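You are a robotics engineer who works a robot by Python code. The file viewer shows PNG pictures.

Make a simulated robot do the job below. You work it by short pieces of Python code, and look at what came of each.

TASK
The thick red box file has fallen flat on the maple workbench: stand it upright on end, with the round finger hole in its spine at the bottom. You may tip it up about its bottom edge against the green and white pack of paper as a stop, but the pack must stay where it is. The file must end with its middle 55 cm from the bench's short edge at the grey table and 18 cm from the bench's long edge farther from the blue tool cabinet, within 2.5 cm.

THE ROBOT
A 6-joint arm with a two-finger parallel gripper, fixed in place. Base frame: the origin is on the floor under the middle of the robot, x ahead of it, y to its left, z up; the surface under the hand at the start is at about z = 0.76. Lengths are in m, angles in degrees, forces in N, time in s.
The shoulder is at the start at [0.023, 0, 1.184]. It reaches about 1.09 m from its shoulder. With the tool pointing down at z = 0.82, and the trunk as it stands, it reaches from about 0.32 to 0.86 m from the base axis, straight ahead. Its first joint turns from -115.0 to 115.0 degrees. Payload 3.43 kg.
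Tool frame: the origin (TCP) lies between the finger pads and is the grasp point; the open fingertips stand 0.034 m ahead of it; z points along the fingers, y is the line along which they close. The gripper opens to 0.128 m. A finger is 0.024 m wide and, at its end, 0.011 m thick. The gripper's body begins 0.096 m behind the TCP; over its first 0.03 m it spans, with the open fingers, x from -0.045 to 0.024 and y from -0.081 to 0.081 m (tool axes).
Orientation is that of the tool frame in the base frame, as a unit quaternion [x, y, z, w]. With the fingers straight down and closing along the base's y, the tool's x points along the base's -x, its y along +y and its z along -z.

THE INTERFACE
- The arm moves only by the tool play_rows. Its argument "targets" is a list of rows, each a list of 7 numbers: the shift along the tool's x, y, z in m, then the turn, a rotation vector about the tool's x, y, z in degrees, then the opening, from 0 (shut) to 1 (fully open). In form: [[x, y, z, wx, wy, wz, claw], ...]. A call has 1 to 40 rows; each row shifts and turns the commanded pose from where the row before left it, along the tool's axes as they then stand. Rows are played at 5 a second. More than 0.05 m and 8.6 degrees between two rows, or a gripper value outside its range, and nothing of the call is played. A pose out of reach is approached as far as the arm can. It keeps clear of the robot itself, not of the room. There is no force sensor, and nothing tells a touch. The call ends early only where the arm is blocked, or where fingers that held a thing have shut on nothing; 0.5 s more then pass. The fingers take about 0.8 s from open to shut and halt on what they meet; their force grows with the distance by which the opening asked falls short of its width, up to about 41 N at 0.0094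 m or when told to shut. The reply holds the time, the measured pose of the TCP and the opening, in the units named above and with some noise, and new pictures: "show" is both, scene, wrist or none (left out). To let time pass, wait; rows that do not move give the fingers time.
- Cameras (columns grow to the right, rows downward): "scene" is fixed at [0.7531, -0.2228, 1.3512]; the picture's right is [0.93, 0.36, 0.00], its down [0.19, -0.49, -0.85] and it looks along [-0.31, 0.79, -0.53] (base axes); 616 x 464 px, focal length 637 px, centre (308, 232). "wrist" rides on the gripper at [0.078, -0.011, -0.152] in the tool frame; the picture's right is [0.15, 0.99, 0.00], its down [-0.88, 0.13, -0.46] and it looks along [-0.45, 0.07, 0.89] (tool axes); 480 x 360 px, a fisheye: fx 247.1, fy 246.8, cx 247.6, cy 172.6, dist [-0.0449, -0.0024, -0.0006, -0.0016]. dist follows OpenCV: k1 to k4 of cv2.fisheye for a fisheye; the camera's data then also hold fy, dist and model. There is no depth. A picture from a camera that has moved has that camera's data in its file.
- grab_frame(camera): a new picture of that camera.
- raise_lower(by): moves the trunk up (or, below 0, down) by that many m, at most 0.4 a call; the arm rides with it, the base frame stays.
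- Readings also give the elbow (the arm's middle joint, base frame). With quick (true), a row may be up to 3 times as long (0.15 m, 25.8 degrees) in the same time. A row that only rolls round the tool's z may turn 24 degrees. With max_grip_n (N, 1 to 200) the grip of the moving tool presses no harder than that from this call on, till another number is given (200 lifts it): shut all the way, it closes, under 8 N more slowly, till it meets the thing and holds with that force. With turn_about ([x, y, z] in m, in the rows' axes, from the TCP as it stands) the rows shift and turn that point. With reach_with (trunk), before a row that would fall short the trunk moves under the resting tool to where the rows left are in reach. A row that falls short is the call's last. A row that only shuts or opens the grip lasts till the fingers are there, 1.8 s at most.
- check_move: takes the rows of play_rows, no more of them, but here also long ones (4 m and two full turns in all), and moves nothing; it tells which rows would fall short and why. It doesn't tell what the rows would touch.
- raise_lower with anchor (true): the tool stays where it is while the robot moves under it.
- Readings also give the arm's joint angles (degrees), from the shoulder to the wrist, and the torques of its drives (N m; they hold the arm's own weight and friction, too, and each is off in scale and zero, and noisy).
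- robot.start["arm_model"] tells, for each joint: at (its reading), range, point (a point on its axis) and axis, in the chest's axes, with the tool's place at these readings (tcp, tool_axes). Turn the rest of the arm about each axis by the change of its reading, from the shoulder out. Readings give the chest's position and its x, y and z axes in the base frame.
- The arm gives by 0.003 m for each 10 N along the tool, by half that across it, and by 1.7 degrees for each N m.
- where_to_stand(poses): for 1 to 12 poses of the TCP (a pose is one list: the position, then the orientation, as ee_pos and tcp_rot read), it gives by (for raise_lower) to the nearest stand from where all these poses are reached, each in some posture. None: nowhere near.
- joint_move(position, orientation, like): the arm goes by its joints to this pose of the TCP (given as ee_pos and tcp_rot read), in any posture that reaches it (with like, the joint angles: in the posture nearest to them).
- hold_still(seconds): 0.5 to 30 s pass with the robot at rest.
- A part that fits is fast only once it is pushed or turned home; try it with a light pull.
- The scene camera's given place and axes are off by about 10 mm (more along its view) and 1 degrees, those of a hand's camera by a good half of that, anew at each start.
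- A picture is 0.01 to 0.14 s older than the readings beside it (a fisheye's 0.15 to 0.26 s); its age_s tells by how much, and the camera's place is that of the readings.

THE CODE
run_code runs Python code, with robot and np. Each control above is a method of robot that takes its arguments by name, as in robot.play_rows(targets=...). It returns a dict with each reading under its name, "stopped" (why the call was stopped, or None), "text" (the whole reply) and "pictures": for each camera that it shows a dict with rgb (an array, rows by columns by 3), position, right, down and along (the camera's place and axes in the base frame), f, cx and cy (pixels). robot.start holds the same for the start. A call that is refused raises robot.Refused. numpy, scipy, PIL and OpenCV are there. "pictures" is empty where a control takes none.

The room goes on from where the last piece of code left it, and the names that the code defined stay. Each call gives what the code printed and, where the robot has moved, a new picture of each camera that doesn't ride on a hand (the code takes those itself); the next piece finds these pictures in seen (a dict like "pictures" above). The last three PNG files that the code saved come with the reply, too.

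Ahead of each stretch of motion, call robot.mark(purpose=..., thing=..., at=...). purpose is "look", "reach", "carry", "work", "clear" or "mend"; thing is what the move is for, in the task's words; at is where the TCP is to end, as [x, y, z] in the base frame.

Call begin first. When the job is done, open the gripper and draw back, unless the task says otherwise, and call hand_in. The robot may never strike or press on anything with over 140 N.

Request:
begin()

```text
The code runs in /workdir/runs/start0.
t: 0.0
ee_pos: [0.1304, 0.6414, 1.0275]
tcp_rot: [0.005, 1.0, 0.0, 0.0]
finger_gap: 0.1281
joint angles: [-80.5, 37.4, 0.0, 88.8, 0.0, 53.8, 80.9]
joint torques: [-0.05, -44.3, 1.89, -8.92, 0.07, 0.1, -0.12]
elbow: [0.0698, 0.2819, 1.4897]
trunk travel left (down, up): [-0.699, 0.091]
chest position: [0.0229, 0.0004, 1.1833]
chest axes: [[1.0, 0.0, 0.0], [0.0, 1.0, -0.0002], [0.0, 0.0002, 1.0]]
at 0 s; pictures: scene
```

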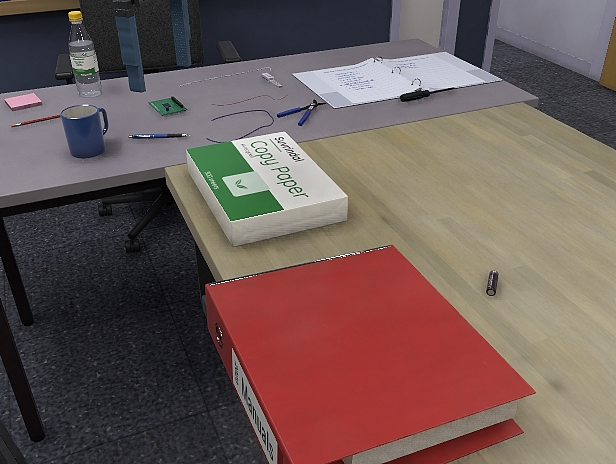

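```python
from PIL import Image
import json
print({k:v for k,v in robot.start.items() if k!='pictures'})
print(robot.start['pictures'].keys())
s=robot.grab_frame(camera='scene'); w=robot.grab_frame(camera='wrist')
print(s.keys()); print(s['text']); print(w['text'])
S0=s['pictures']['scene']; W0=w['pictures']['wrist']
print({k:v for k,v in S0.items() if k!='rgb'});print({k:v for k,v in W0.items() if k!='rgb'})
Image.fromarray(S0['rgb']).resize((1848,1392),Image.LANCZOS).save('s0.png')
Image.fromarray(W0['rgb']).resize((1440,1080),Image.LANCZOS).save('w0.png')
```

```text
{'stopped': None, 'text': 't: 0.0\nee_pos: [0.1304, 0.6414, 1.0275]\ntcp_rot: [0.005, 1.0, 0.0, 0.0]\nfinger_gap: 0.1281\njoint angles: [-80.5, 37.4, 0.0, 88.8, 0.0, 53.8, 80.9]\njoint torques: [-0.05, -44.3, 1.89, -8.92, 0.07, 0.1, -0.12]\nelbow: [0.0698, 0.2819, 1.4897]\ntrunk travel left (down, up): [-0.699, 0.091]\nchest position: [0.0229, 0.0004, 1.1833]\nchest axes: [[1.0, 0.0, 0.0], [0.0, 1.0, -0.0002], [0.0, 0.0002, 1.0]]', 't': 0.0, 'ee_pos': [0.1304, 0.6414, 1.0275], 'tcp_rot': [0.005, 1.0, 0.0, 0.0], 'finger_gap': 0.1281, 'joint angles': [-80.5, 37.4, 0.0, 88.8, 0.0, 53.8, 80.9], 'joint torques': [-0.05, -44.3, 1.89, -8.92, 0.07, 0.1, -0.12], 'elbow': [0.0698, 0.2819, 1.4897], 'trunk travel left (down, up)': [-0.699, 0.091], 'chest position': [0.0229, 0.0004, 1.1833], 'chest axes': [[1.0, 0.0, 0.0], [0.0, 1.0, -0.0002], [0.0, 0.0002, 1.0]], 'arm_model': {'at': [-80.51, 37.36, 0.0, 88.85, -0.01, 53.77, 80.91], 'range': [[-112.0, 112.0], [-18.0, 155.0], [0.0, 0.0], [2.0, 147.0], [-164.0, 164.0], [-115.0, 115.0], [-172.0, 172.0]], 'point': [[0.0, -0.0002, -0.0999], [0.0, -0.0002, 0.0001], [0.0126, 0.0752, 0.1003], [0.0474, 0.2833, 0.3091], [0.0693, 0.4142, 0.2628], [0.1073, 0.6415, 0.0942], [0.1073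, 0.6416, 0.0242]], 'axis': [[0.0, 0.0002, -1.0], [-0.9863, 0.1648, 0.0001], [0.0, 0.0, 0.0], [-0.9863, 0.1648, 0.0001], [0.133, 0.796, -0.5905], [-0.9863, 0.1647, -0.0001], [0.0002, 0.0006, -1.0]], 'slides': [False, False, False, False, False, False, False], 'tcp': [0.1073, 0.6417, -0.1568], 'tool_axes': [[-1.0, 0.0069, -0.0002], [0.0069, 1.0, 0.0006], [0.0002, 0.0006, -1.0]]}}
dict_keys(['scene', 'wrist'])
dict_keys(['stopped', 'text', 'taken', 'pictures'])
taken
taken
{'position': array([ 0.7531, -0.2228,  1.3512]), 'right': array([0.9323, 0.3617, 0.    ]), 'down': array([ 0.1912, -0.4929, -0.8488]), 'along': array([-0.307 ,  0.7914, -0.5287]), 'f': 637.4, 'cx': 308.0, 'cy': 232.0, 'age_s': 0.11}
{'position': array([0.0525, 0.6306, 1.1795]), 'right': array([-1.393e-01,  9.902e-01,  6.000e-04]), 'down': array([0.8808, 0.1237, 0.4571]), 'along': array([ 0.4525,  0.0642, -0.8895]), 'f': 247.1, 'cx': 247.6, 'cy': 172.6, 'fy': 246.8, 'dist': array([-0.0449, -0.0024, -0.0006, -0.0016]), 'model': 'fisheye', 'age_s': 0.229}
at 0 s; pictures: s0.png, w0.png
```

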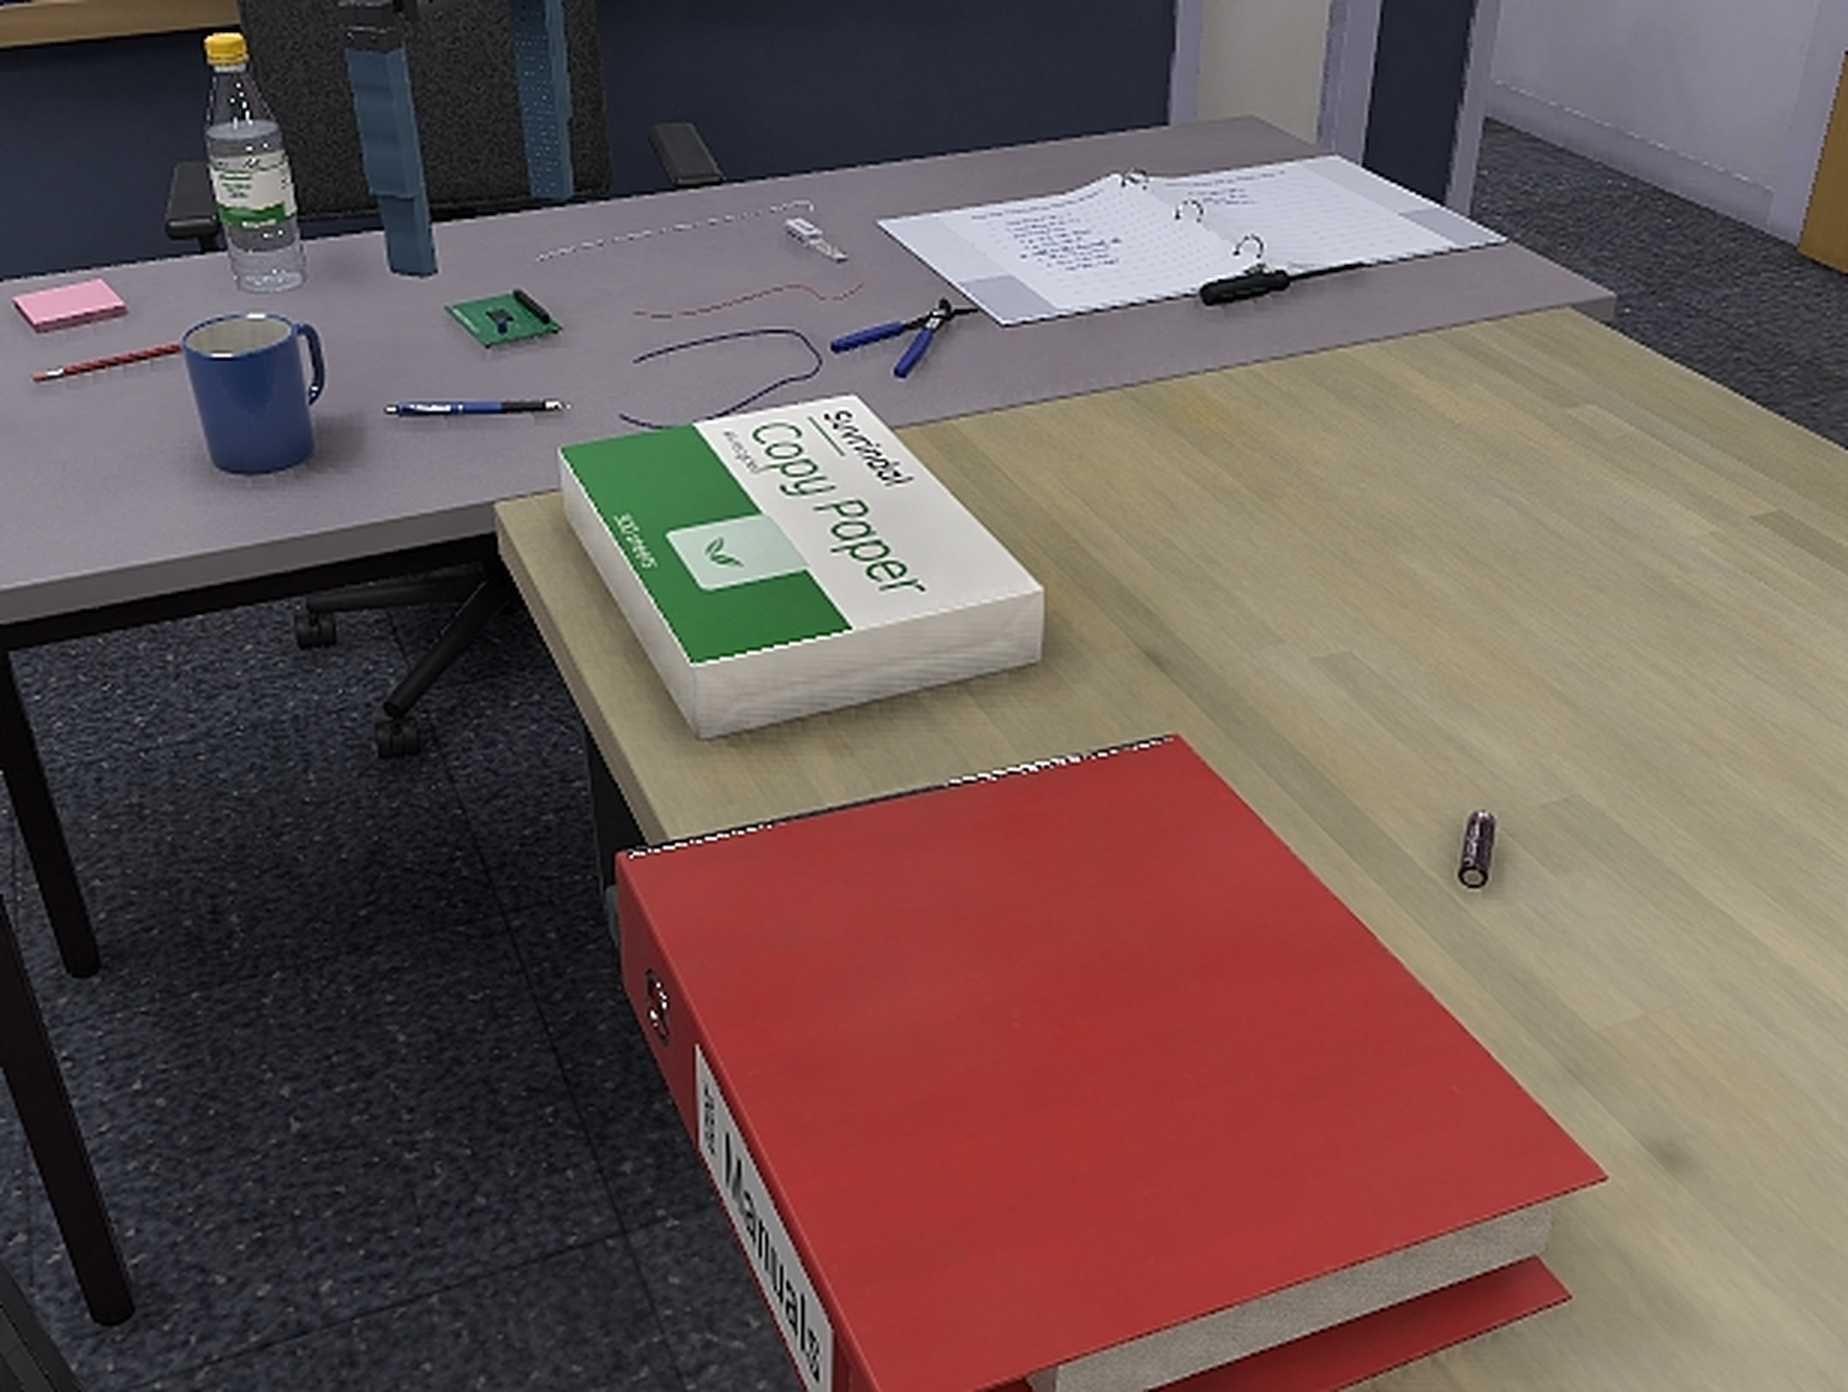

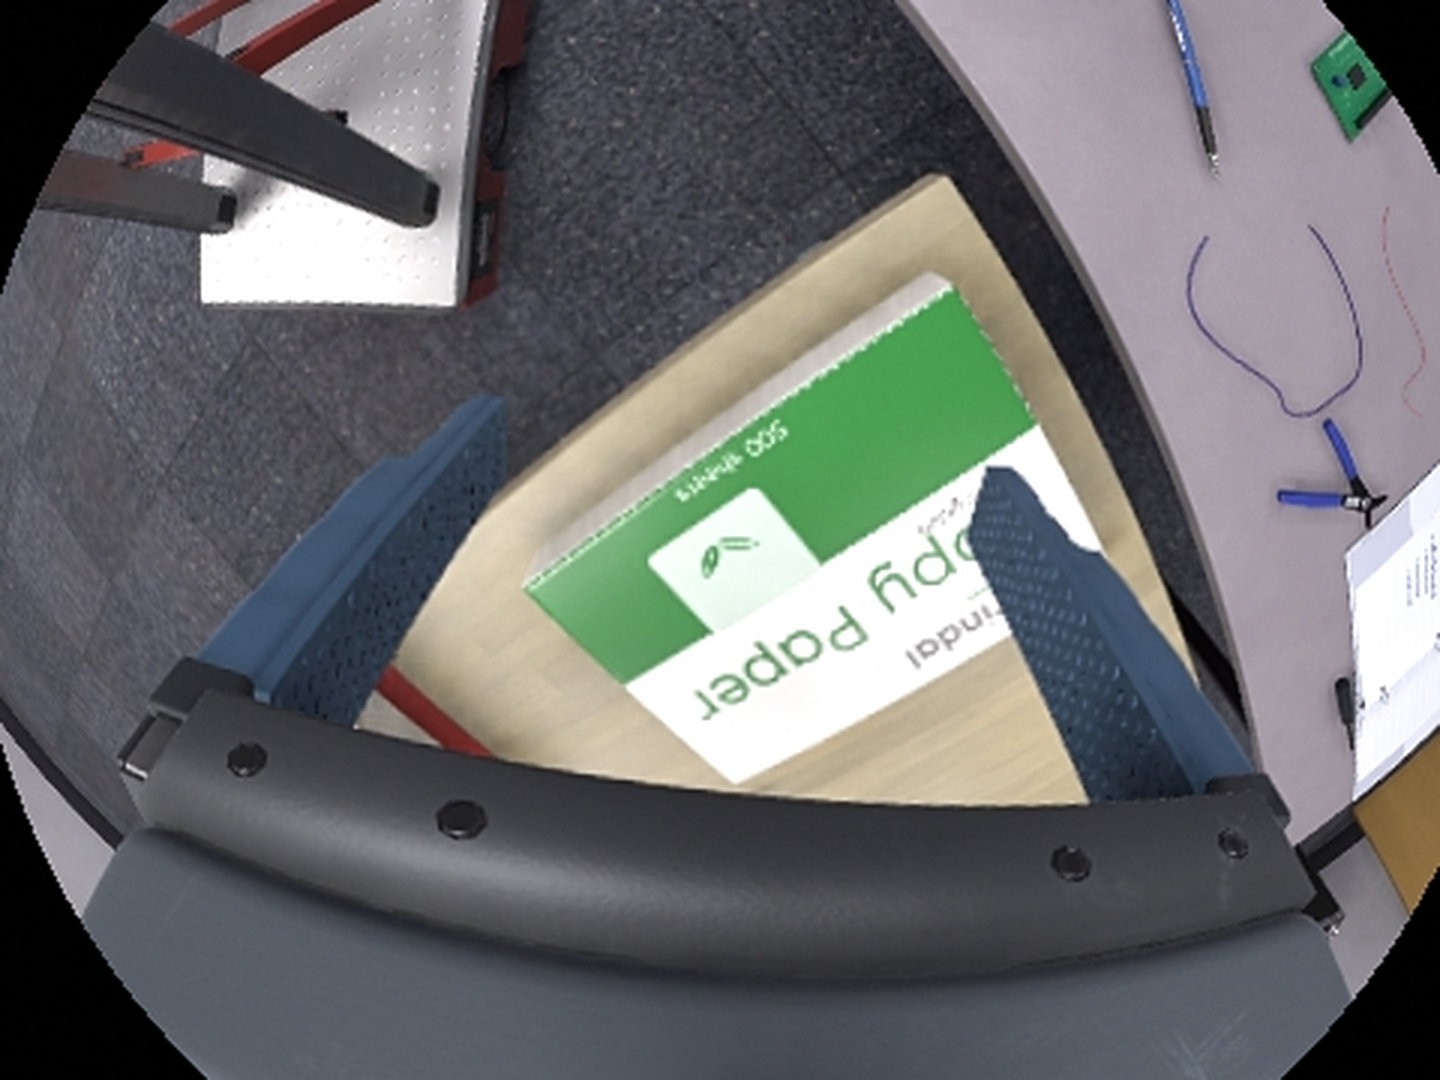

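```python
import cv2
from scipy.spatial.transform import Rotation as Rot
np.set_printoptions(precision=4,suppress=True)
def ray(P,u,v):
    if P.get('model')=='fisheye':
        K=np.array([[P['f'],0,P['cx']],[0,P['fy'],P['cy']],[0,0,1.]])
        p=cv2.fisheye.undistortPoints(np.array([[[u,v]]],float),K,np.array(P['dist'],float))[0,0]
        x,y=p
    else:
        x=(u-P['cx'])/P['f']; y=(v-P['cy'])/P['f']
    d=x*np.array(P['right'])+y*np.array(P['down'])+np.array(P['along'])
    return np.array(P['position']),d/np.linalg.norm(d)
def onz(P,u,v,z):
    o,d=ray(P,u,v); return o+d*(z-o[2])/d[2]
def proj(P,X):
    X=np.atleast_2d(X)-np.array(P['position'])
    c=np.stack([X@P['right'],X@P['down'],X@P['along']],1)
    if P.get('model')=='fisheye':
        r=np.hypot(c[:,0],c[:,1]); th=np.arctan2(r,c[:,2]); k=P['dist']
        td=th*(1+k[0]*th**2+k[1]*th**4+k[2]*th**6+k[3]*th**8)
        return np.stack([P['cx']+P['f']*td*c[:,0]/r,P['cy']+P['fy']*td*c[:,1]/r],1)
    return np.stack([P['cx']+P['f']*c[:,0]/c[:,2],P['cy']+P['f']*c[:,1]/c[:,2]],1)
def tri(*a):
    A=np.zeros((3,3));b=np.zeros(3);rs=[ray(*x) for x in a]
    for o,d in rs:
        M=np.eye(3)-np.outer(d,d);A+=M;b+=M@o
    X=np.linalg.solve(A,b)
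    return X,[float(np.linalg.norm(np.cross(X-o,d))) for o,d in rs]
q=lambda u,v:((u+.5)/3-.5,(v+.5)/3-.5)
for n,a,b in [('bench corner',(497,505),(946,177)),('pack TL',(560,447),(950,285)),('pack near L',(693,663),(524,589)),('pack near R',(1043,586),(737,783)),('green mid near',(851,628),(626,684)),('green mid far',(694,424),(1037,425))]:
    print(n,tri((S0,*q(*a)),(W0,*q(*b))))
for z in (0.75,0.76,0.77):
  print(z)
  for n,a in [('bench corner',(497,505)),('bench edge near',(667,838)),('bench far corner',(1572,308)),('far edge',(1847,450)),('pack bot L',(700,740)),('pack bot R',(1041,659)),('file bot corner',(1571,1298)),('batt',(1477,850))]:
    print(n,onz(S0,*q(*a),z))
for z in (0.83,0.84,0.85):
  print(z)
  for n,a in [('file A',(620,853)),('file B',(1178,735)),('file C',(1608,1178)),('spine edge',(858,1391)),('top edge',(985,1391))]:
    print(n,onz(S0,*q(*a),z))
def crop(P,x0,y0,x1,y1,k,name):
    Image.fromarray(P['rgb'][y0:y1,x0:x1]).resize(((x1-x0)*k,(y1-y0)*k),Image.BICUBIC).save(name)
def avg(cam,n=8):
    fs=[robot.grab_frame(camera=cam)['pictures'][cam] for i in range(n)]
    P=dict(fs[-1]);P['rgb']=np.mean([f['rgb'].astype(float) for f in fs],0).round().astype(np.uint8);return P
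S0=avg('scene');W0=avg('wrist')
crop(S0,320,360,560,464,7,'c1.png');crop(S0,180,260,340,464,7,'c2.png')
```

```text
bench corner (array([0.0478, 0.7508, 0.7748]), [0.0166069113039774, 0.01660691130397727])
pack TL (array([0.1034, 0.7503, 0.8246]), [0.01663827645487622, 0.016638276454876148])
pack near L (array([0.3111, 0.5411, 0.8224]), [0.01337218420559094, 0.01337218420559109])
pack near R (array([0.4619, 0.6894, 0.8195]), [0.012963625206662029, 0.012963625206661843])
green mid near (array([0.3765, 0.6061, 0.8206]), [0.013181016669210167, 0.013181016669210208])
green mid far (array([0.1683, 0.82  , 0.8197]), [0.015514250892802102, 0.01551425089280231])
0.75
bench corner [0.028  0.8074 0.75  ]
bench edge near [0.3274 0.4953 0.75  ]
bench far corner [0.7017 1.4896 0.75  ]
far edge [0.9221 1.2541 0.75  ]
pack bot L [0.3005 0.5869 0.75  ]
pack bot R [0.4545 0.7441 0.75  ]
file bot corner [0.8045 0.3506 0.75  ]
batt [0.7304 0.6402 0.75  ]
0.76
bench corner [0.0401 0.7903 0.76  ]
bench edge near [0.3345 0.4833 0.76  ]
bench far corner [0.7025 1.4611 0.76  ]
far edge [0.9193 1.2295 0.76  ]
pack bot L [0.308  0.5734 0.76  ]
pack bot R [0.4594 0.728  0.76  ]
file bot corner [0.8037 0.3411 0.76  ]
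batt [0.7307 0.6258 0.76  ]
0.77
bench corner [0.0521 0.7731 0.77  ]
bench edge near [0.3416 0.4714 0.77  ]
bench far corner [0.7034 1.4326 0.77  ]
far edge [0.9165 1.205  0.77  ]
pack bot L [0.3155 0.56   0.77  ]
pack bot R [0.4644 0.7119 0.77  ]
file bot corner [0.8028 0.3315 0.77  ]
batt [0.7311 0.6114 0.77  ]
0.83
file A [0.3695 0.3817 0.83  ]
file B [0.5813 0.5696 0.83  ]
file C [0.8051 0.3366 0.83  ]
spine edge [0.5848 0.1508 0.83  ]
top edge [0.6233 0.1658 0.83  ]
0.84
file A [0.3768 0.3701 0.84  ]
file B [0.5846 0.5544 0.84  ]
file C [0.8041 0.3259 0.84  ]
spine edge [0.588  0.1437 0.84  ]
top edge [0.6258 0.1583 0.84  ]
0.85
file A [0.3842 0.3585 0.85  ]
file B [0.5879 0.5392 0.85  ]
file C [0.8031 0.3151 0.85  ]
spine edge [0.5912 0.1365 0.85  ]
top edge [0.6283 0.1509 0.85  ]
at 0 s; pictures: c1.png, c2.png
```

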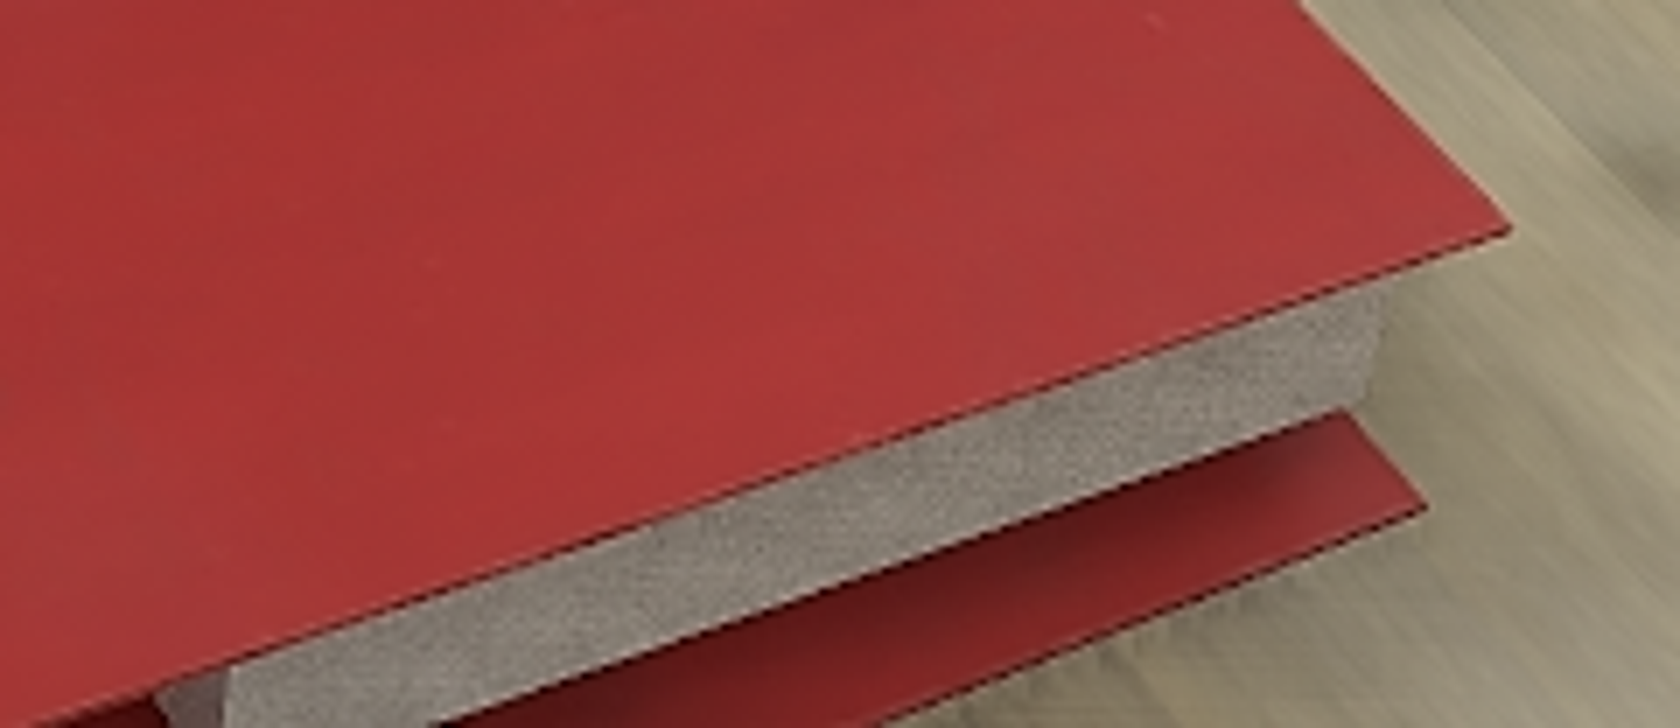

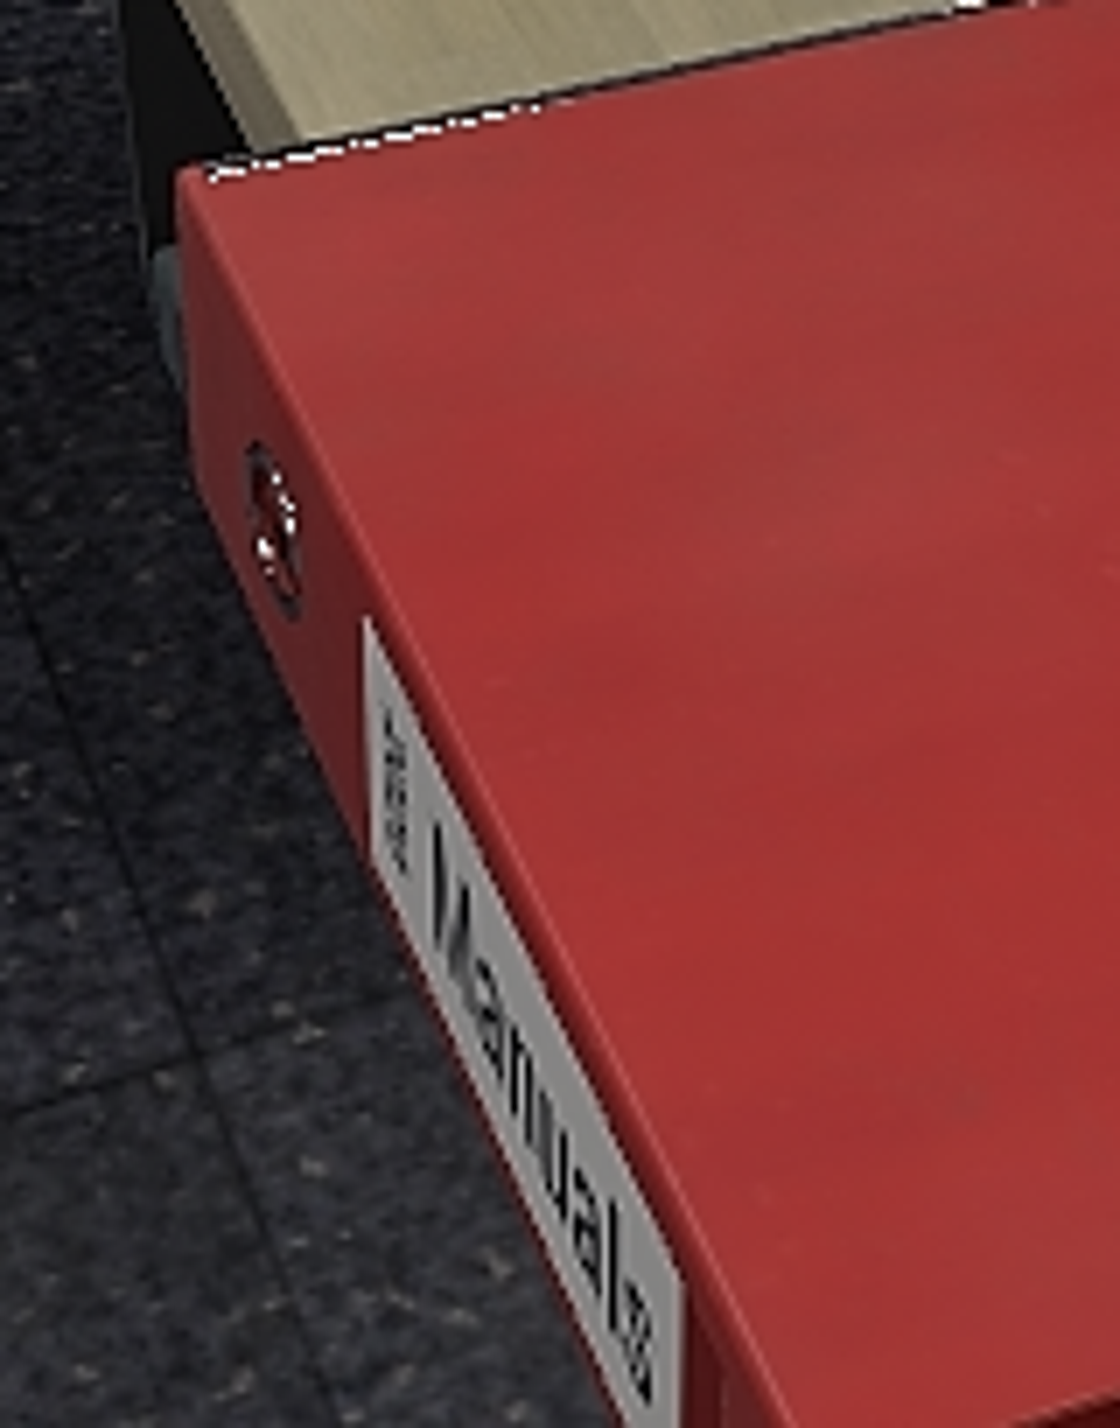

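```python
from scipy.optimize import least_squares
AM=robot.start['arm_model']
def fk(qd,chest=np.array([0.0229,0.0004,1.1833]),pts=False):
    R=np.eye(3);t=np.zeros(3);PP=[]
    for i in range(7):
        a=np.array(AM['axis'][i]);p=np.array(AM['point'][i])
        PP.append(R@p+t+chest)
        if np.linalg.norm(a)<.5: continue
        Ri=Rot.from_rotvec(a/np.linalg.norm(a)*np.radians(qd[i]-AM['at'][i])).as_matrix()
        t=R@(p-Ri@p)+t;R=R@Ri
    T=R@np.array(AM['tcp'])+t+chest;Rt=R@np.array(AM['tool_axes']).T
    return (T,Rt,np.array(PP)) if pts else (T,Rt)
idx=[0,1,3,4,5,6]
def ik(p,R,q0,chest=np.array([0.0229,0.0004,1.1833])):
    def f(x):
        qq=np.zeros(7);qq[idx]=x;T,Rt=fk(qq,chest)
        return np.r_[(T-p)*5,Rot.from_matrix(Rt@R.T).as_rotvec()]
    r=least_squares(f,np.array(q0,float)[idx]);qq=np.zeros(7);qq[idx]=r.x
    return qq,np.linalg.norm(r.fun)
O=np.array([0.04,0.79,0.]);ang=np.radians(-45.5)
U=np.array([np.cos(ang),np.sin(ang),0]);V=np.array([-np.sin(ang),np.cos(ang),0]);Z=np.array([0,0,1.])
B=lambda u,v,z:O+u*U+v*V+z*Z
def Rxz(x,z): return np.stack([x,np.cross(z,x),z],1)
for n,p,R,q0 in [('look',B(.62,-.08,1.0),Rxz(-V,-Z),[-35,30,0,110,0,40,0]),('pre',B(.83,-.12,.80),Rxz(-U,V),[0,70,0,110,45,-90,-90]),('grip',B(.83,-.04,.80),Rxz(-U,V),[0,70,0,110,45,-90,-90]),('end',B(.55,.045,1.05),Rxz(-Z,V),[-45,40,0,130,0,-90,0])]:
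    qq,e=ik(p,R,q0);print(n,p,qq.round(1),round(e,4),fk(qq,pts=True)[2][[3,5]].round(3).tolist())
from PIL import ImageDraw
def overlay(P,segs,name,k=3,box=None):
    im=Image.fromarray(P['rgb']);im=im.resize((im.width*k,im.height*k),Image.BICUBIC);d=ImageDraw.Draw(im)
    for a,b in segs:
        X=np.linspace(a,b,20);pp=(proj(P,X)+.5)*k-.5
        d.line([tuple(x) for x in pp],fill=(255,255,0),width=1)
    if box: im=im.crop([c*k for c in box])
    im.save(name)
def tipsegs(p,R,gap):
    s=[]
    for sg in(-1,1):
        c=[np.array([x,sg*(gap/2+y),.034]) for x,y in[(-.012,0),(.012,0),(.012,.011),(-.012,.011)]]
        s+=[(p+R@c[i],p+R@c[(i+1)%4]) for i in range(4)]
        s+=[(p+R@c[i],p+R@(c[i]-[0,0,.1])) for i in range(2)]
    return s
p0=np.array(robot.start['ee_pos']);R0=Rot.from_quat(robot.start['tcp_rot']).as_matrix()
overlay(S0,tipsegs(p0,R0,.128),'a.png',9,(90,0,220,110));overlay(W0,tipsegs(p0,R0,.128),'b.png',4,(30,100,450,300))
print(onz(W0,*q(50,790),0.76),onz(W0,*q(50,790),0.), onz(W0,*q(205,302),0.25),onz(W0,*q(460,305),0.25))
```

```text
look [0.4175 0.2917 1.    ] [-36.5  22.5   0.  119.3  -0.   38.2  -8. ] 0.0 [[0.183, 0.118, 1.556], [0.417, 0.292, 1.251]]
pre [0.5362 0.1139 0.8   ] [  10.6   80.2    0.   116.4  123.8   99.4 -103.8] 0.0 [[0.437, -0.077, 1.214], [0.357, -0.062, 0.8]]
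grip [0.5932 0.17   0.8   ] [  0.9  79.3   0.  110.2 134.2  96.7 -96.8] 0.0 [[0.443, -0.007, 1.221], [0.414, -0.006, 0.8]]
end [0.4576 0.4293 1.05  ] [-44.7  41.8   0.  137.1   0.2 -88.9  -0. ] 0.0 [[0.244, 0.219, 1.469], [0.279, 0.253, 1.05]]
[ 0.9573 -0.4567  0.76  ] [ 2.5966 -2.4266  0.    ] [ 0.2639 -0.1921  0.25  ] [0.2607 0.279  0.25  ]
at 0 s; pictures: a.png, b.png
```

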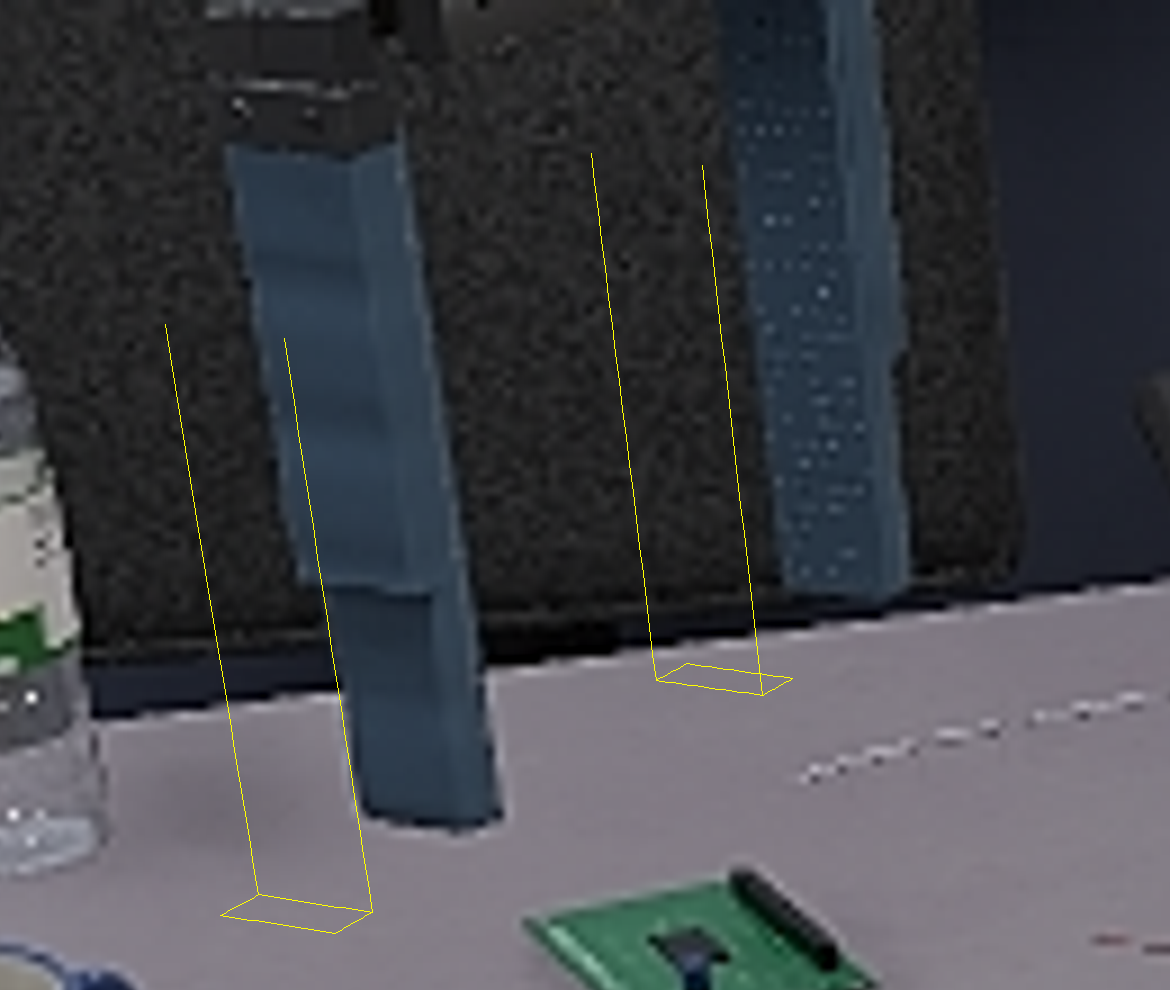

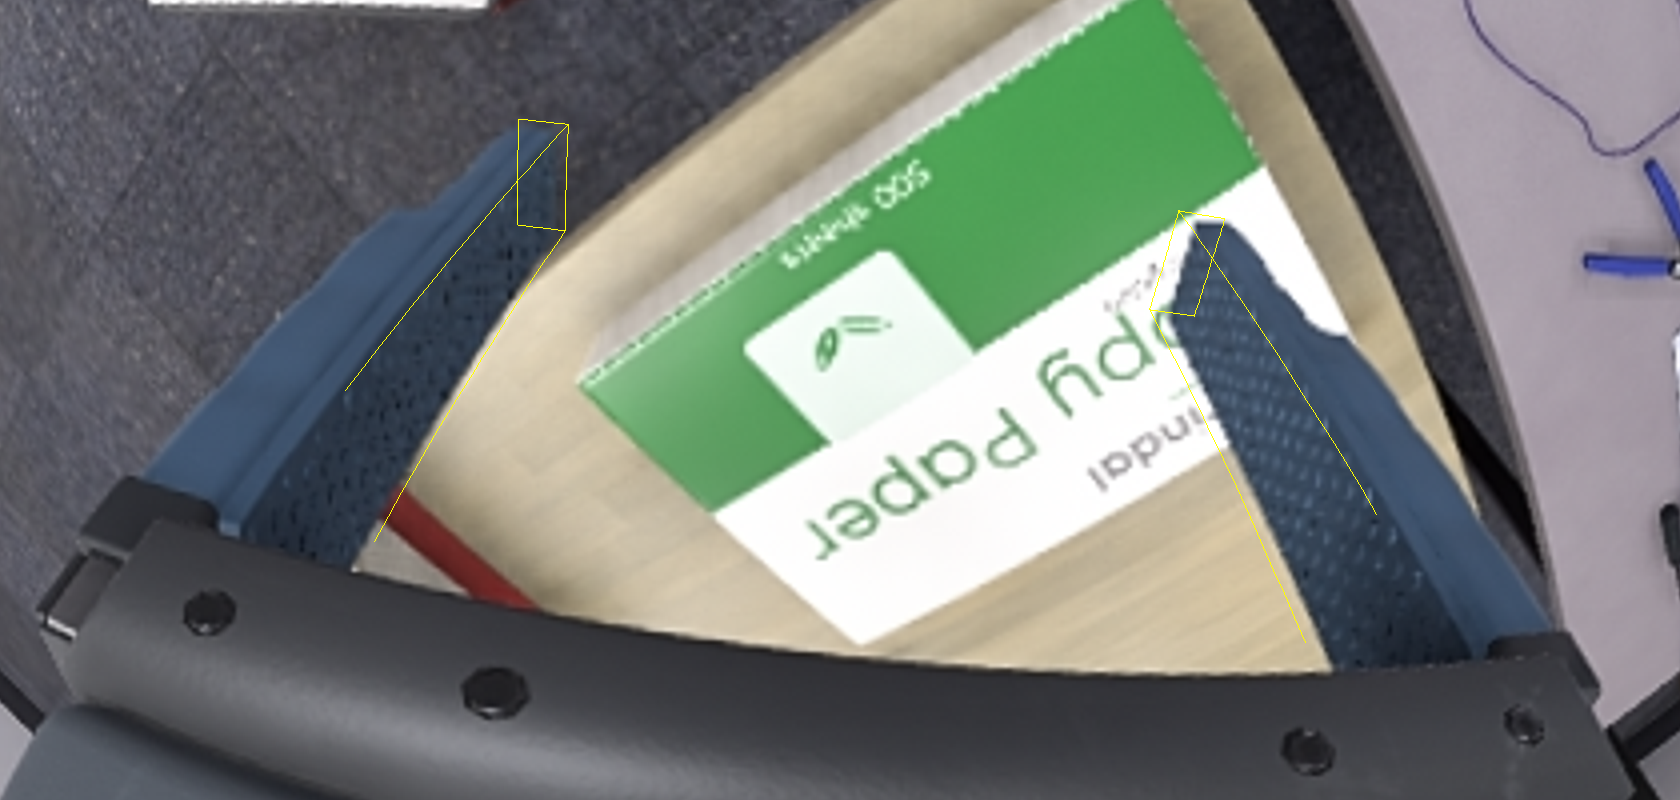

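```python
def pose(r): return np.array(r['ee_pos']),Rot.from_quat(r['tcp_rot']).as_matrix()
def rows_from(p,R,poses):
    rows=[]
    for pn,Rn,g in poses:
        rows.append([*map(float,R.T@(pn-p)),*map(float,np.degrees(Rot.from_matrix(R.T@Rn).as_rotvec())),float(g)]);p,R=pn,Rn
    return rows
def ease(n,a=.3):
    t=np.linspace(0,1,1001);v=np.minimum(1,np.minimum(t,1-t)/a);v=np.sin(v*np.pi/2)**1.3;s=np.cumsum(v);s/=s[-1]
    return np.interp(np.arange(1,n+1)/n,t,s)
def line(p,R,p1,R1,n,g):
    rv=Rot.from_matrix(R.T@R1).as_rotvec()
    return [(p+(p1-p)*s,R@Rot.from_rotvec(rv*s).as_matrix(),g) for s in ease(n)]
p1=B(.62,-.05,1.0);R1=Rxz(-V,-Z)
rows=rows_from(p0,R0,line(p0,R0,p1,R1,14,1))
print(np.abs(np.array(rows)).max(0))
c=robot.check_move(targets=rows);print(c['text'])
robot.mark(purpose='reach',thing='red box file',at=p1.tolist())
r1=robot.play_rows(targets=rows);print(r1['text'],p1)
S1=avg('scene');W1=avg('wrist')
Image.fromarray(W1['rgb']).resize((1920,1440),Image.BICUBIC).save('w1.png')
overlay(S1,tipsegs(*pose(r1),.128),'a.png',6,(100,0,340,200))
```

```text
[0.0251 0.0418 0.0026 0.     0.     4.2875 1.    ]
every row is in reach
t: 3.2
ee_pos: [0.4408, 0.3176, 0.9997]
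tcp_rot: [-0.38, 0.925, -0.001, -0.002]
finger_gap: 0.1281
joint angles: [-37.2, 25.9, 0.0, 113.7, -0.1, 40.6, -7.3]
joint torques: [-0.8, -33.42, 2.42, -7.42, -0.01, 0.02, 0.03]
elbow: [0.2014, 0.1338, 1.5452]
joints allow a turn about the tool's z of: [180.0, -160.0]
trunk travel left (down, up): [-0.699, 0.091]
chest position: [0.0229, 0.0003, 1.1832]
chest axes: [[1.0, 0.0, 0.0], [0.0, 1.0, -0.0001], [0.0, 0.0001, 1.0]] [0.4389 0.3127 1.    ]
at 3 s; pictures: scene, w1.png, a.png
```

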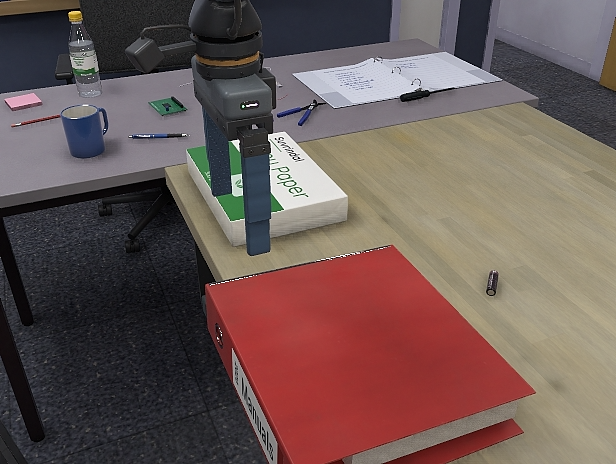

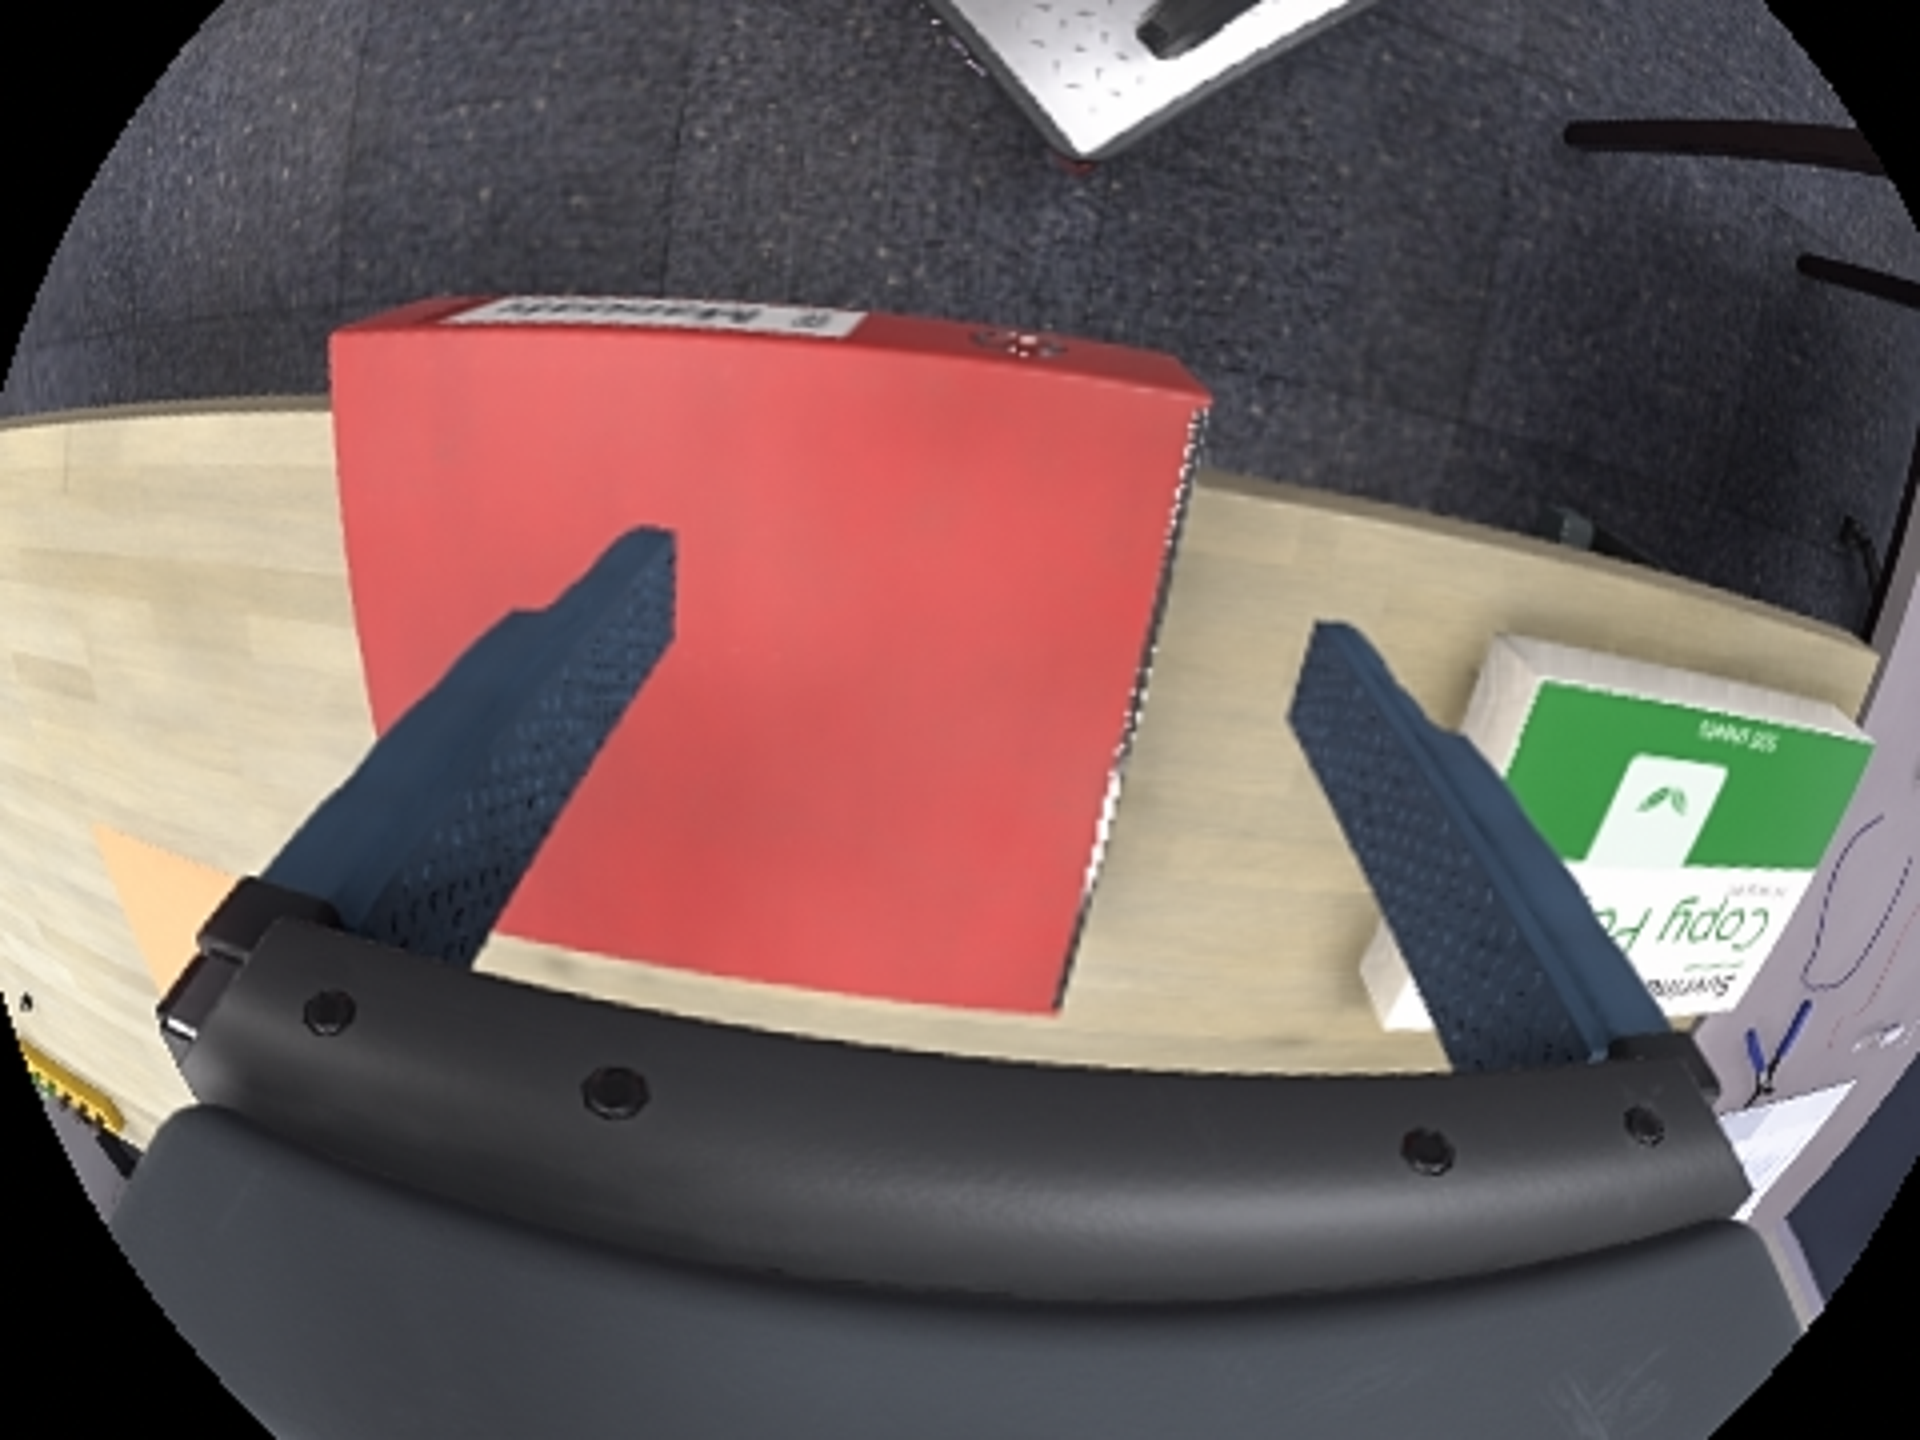

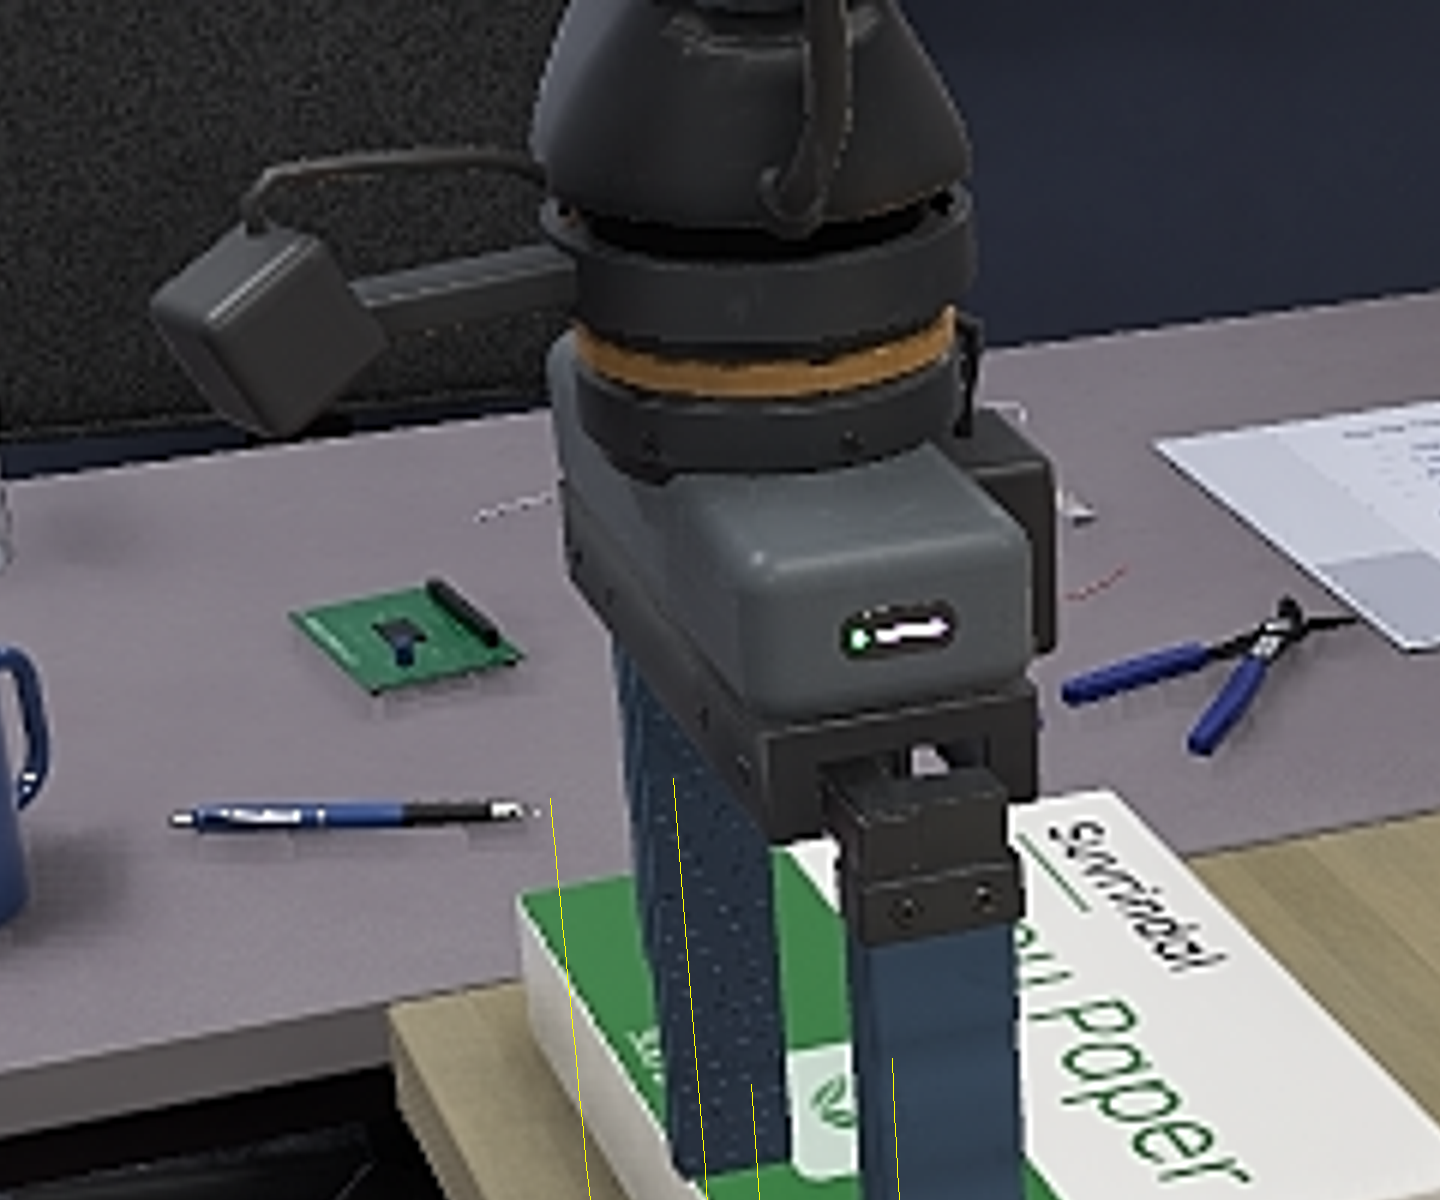

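```python
crop(S1,195,170,295,270,12,'a.png')
Image.fromarray(W0['rgb']).resize((1920,1440),Image.BICUBIC).save('w0.png')
print({k:v for k,v in W1.items() if k!='rgb'})
for i in range(3): print(robot.grab_frame(camera='wrist')['pictures']['wrist']['position'])
print(fk(r1['joint angles']),pose(r1))
```

```text
{'position': array([0.3944, 0.2531, 1.1522]), 'right': array([-0.798 ,  0.6027, -0.0001]), 'down': array([0.5375, 0.7118, 0.4521]), 'along': array([ 0.2726,  0.3608, -0.8919]), 'f': 247.1, 'cx': 247.6, 'cy': 172.6, 'fy': 246.8, 'dist': array([-0.0449, -0.0024, -0.0006, -0.0016]), 'model': 'fisheye', 'age_s': 0.203}
[0.3944 0.2531 1.1522]
[0.3944 0.2531 1.1522]
[0.3944 0.2531 1.1522]
(array([0.4397, 0.3162, 0.9991]), array([[-0.7123, -0.7019, -0.002 ],
       [-0.7019,  0.7123, -0.0028],
       [ 0.0034, -0.0005, -1.    ]])) (array([0.4408, 0.3176, 0.9997]), array([[-0.7112, -0.703 , -0.0029],
       [-0.703 ,  0.7112, -0.0034],
       [ 0.0045, -0.0003, -1.    ]]))
at 3 s; pictures: a.png, w0.png
```

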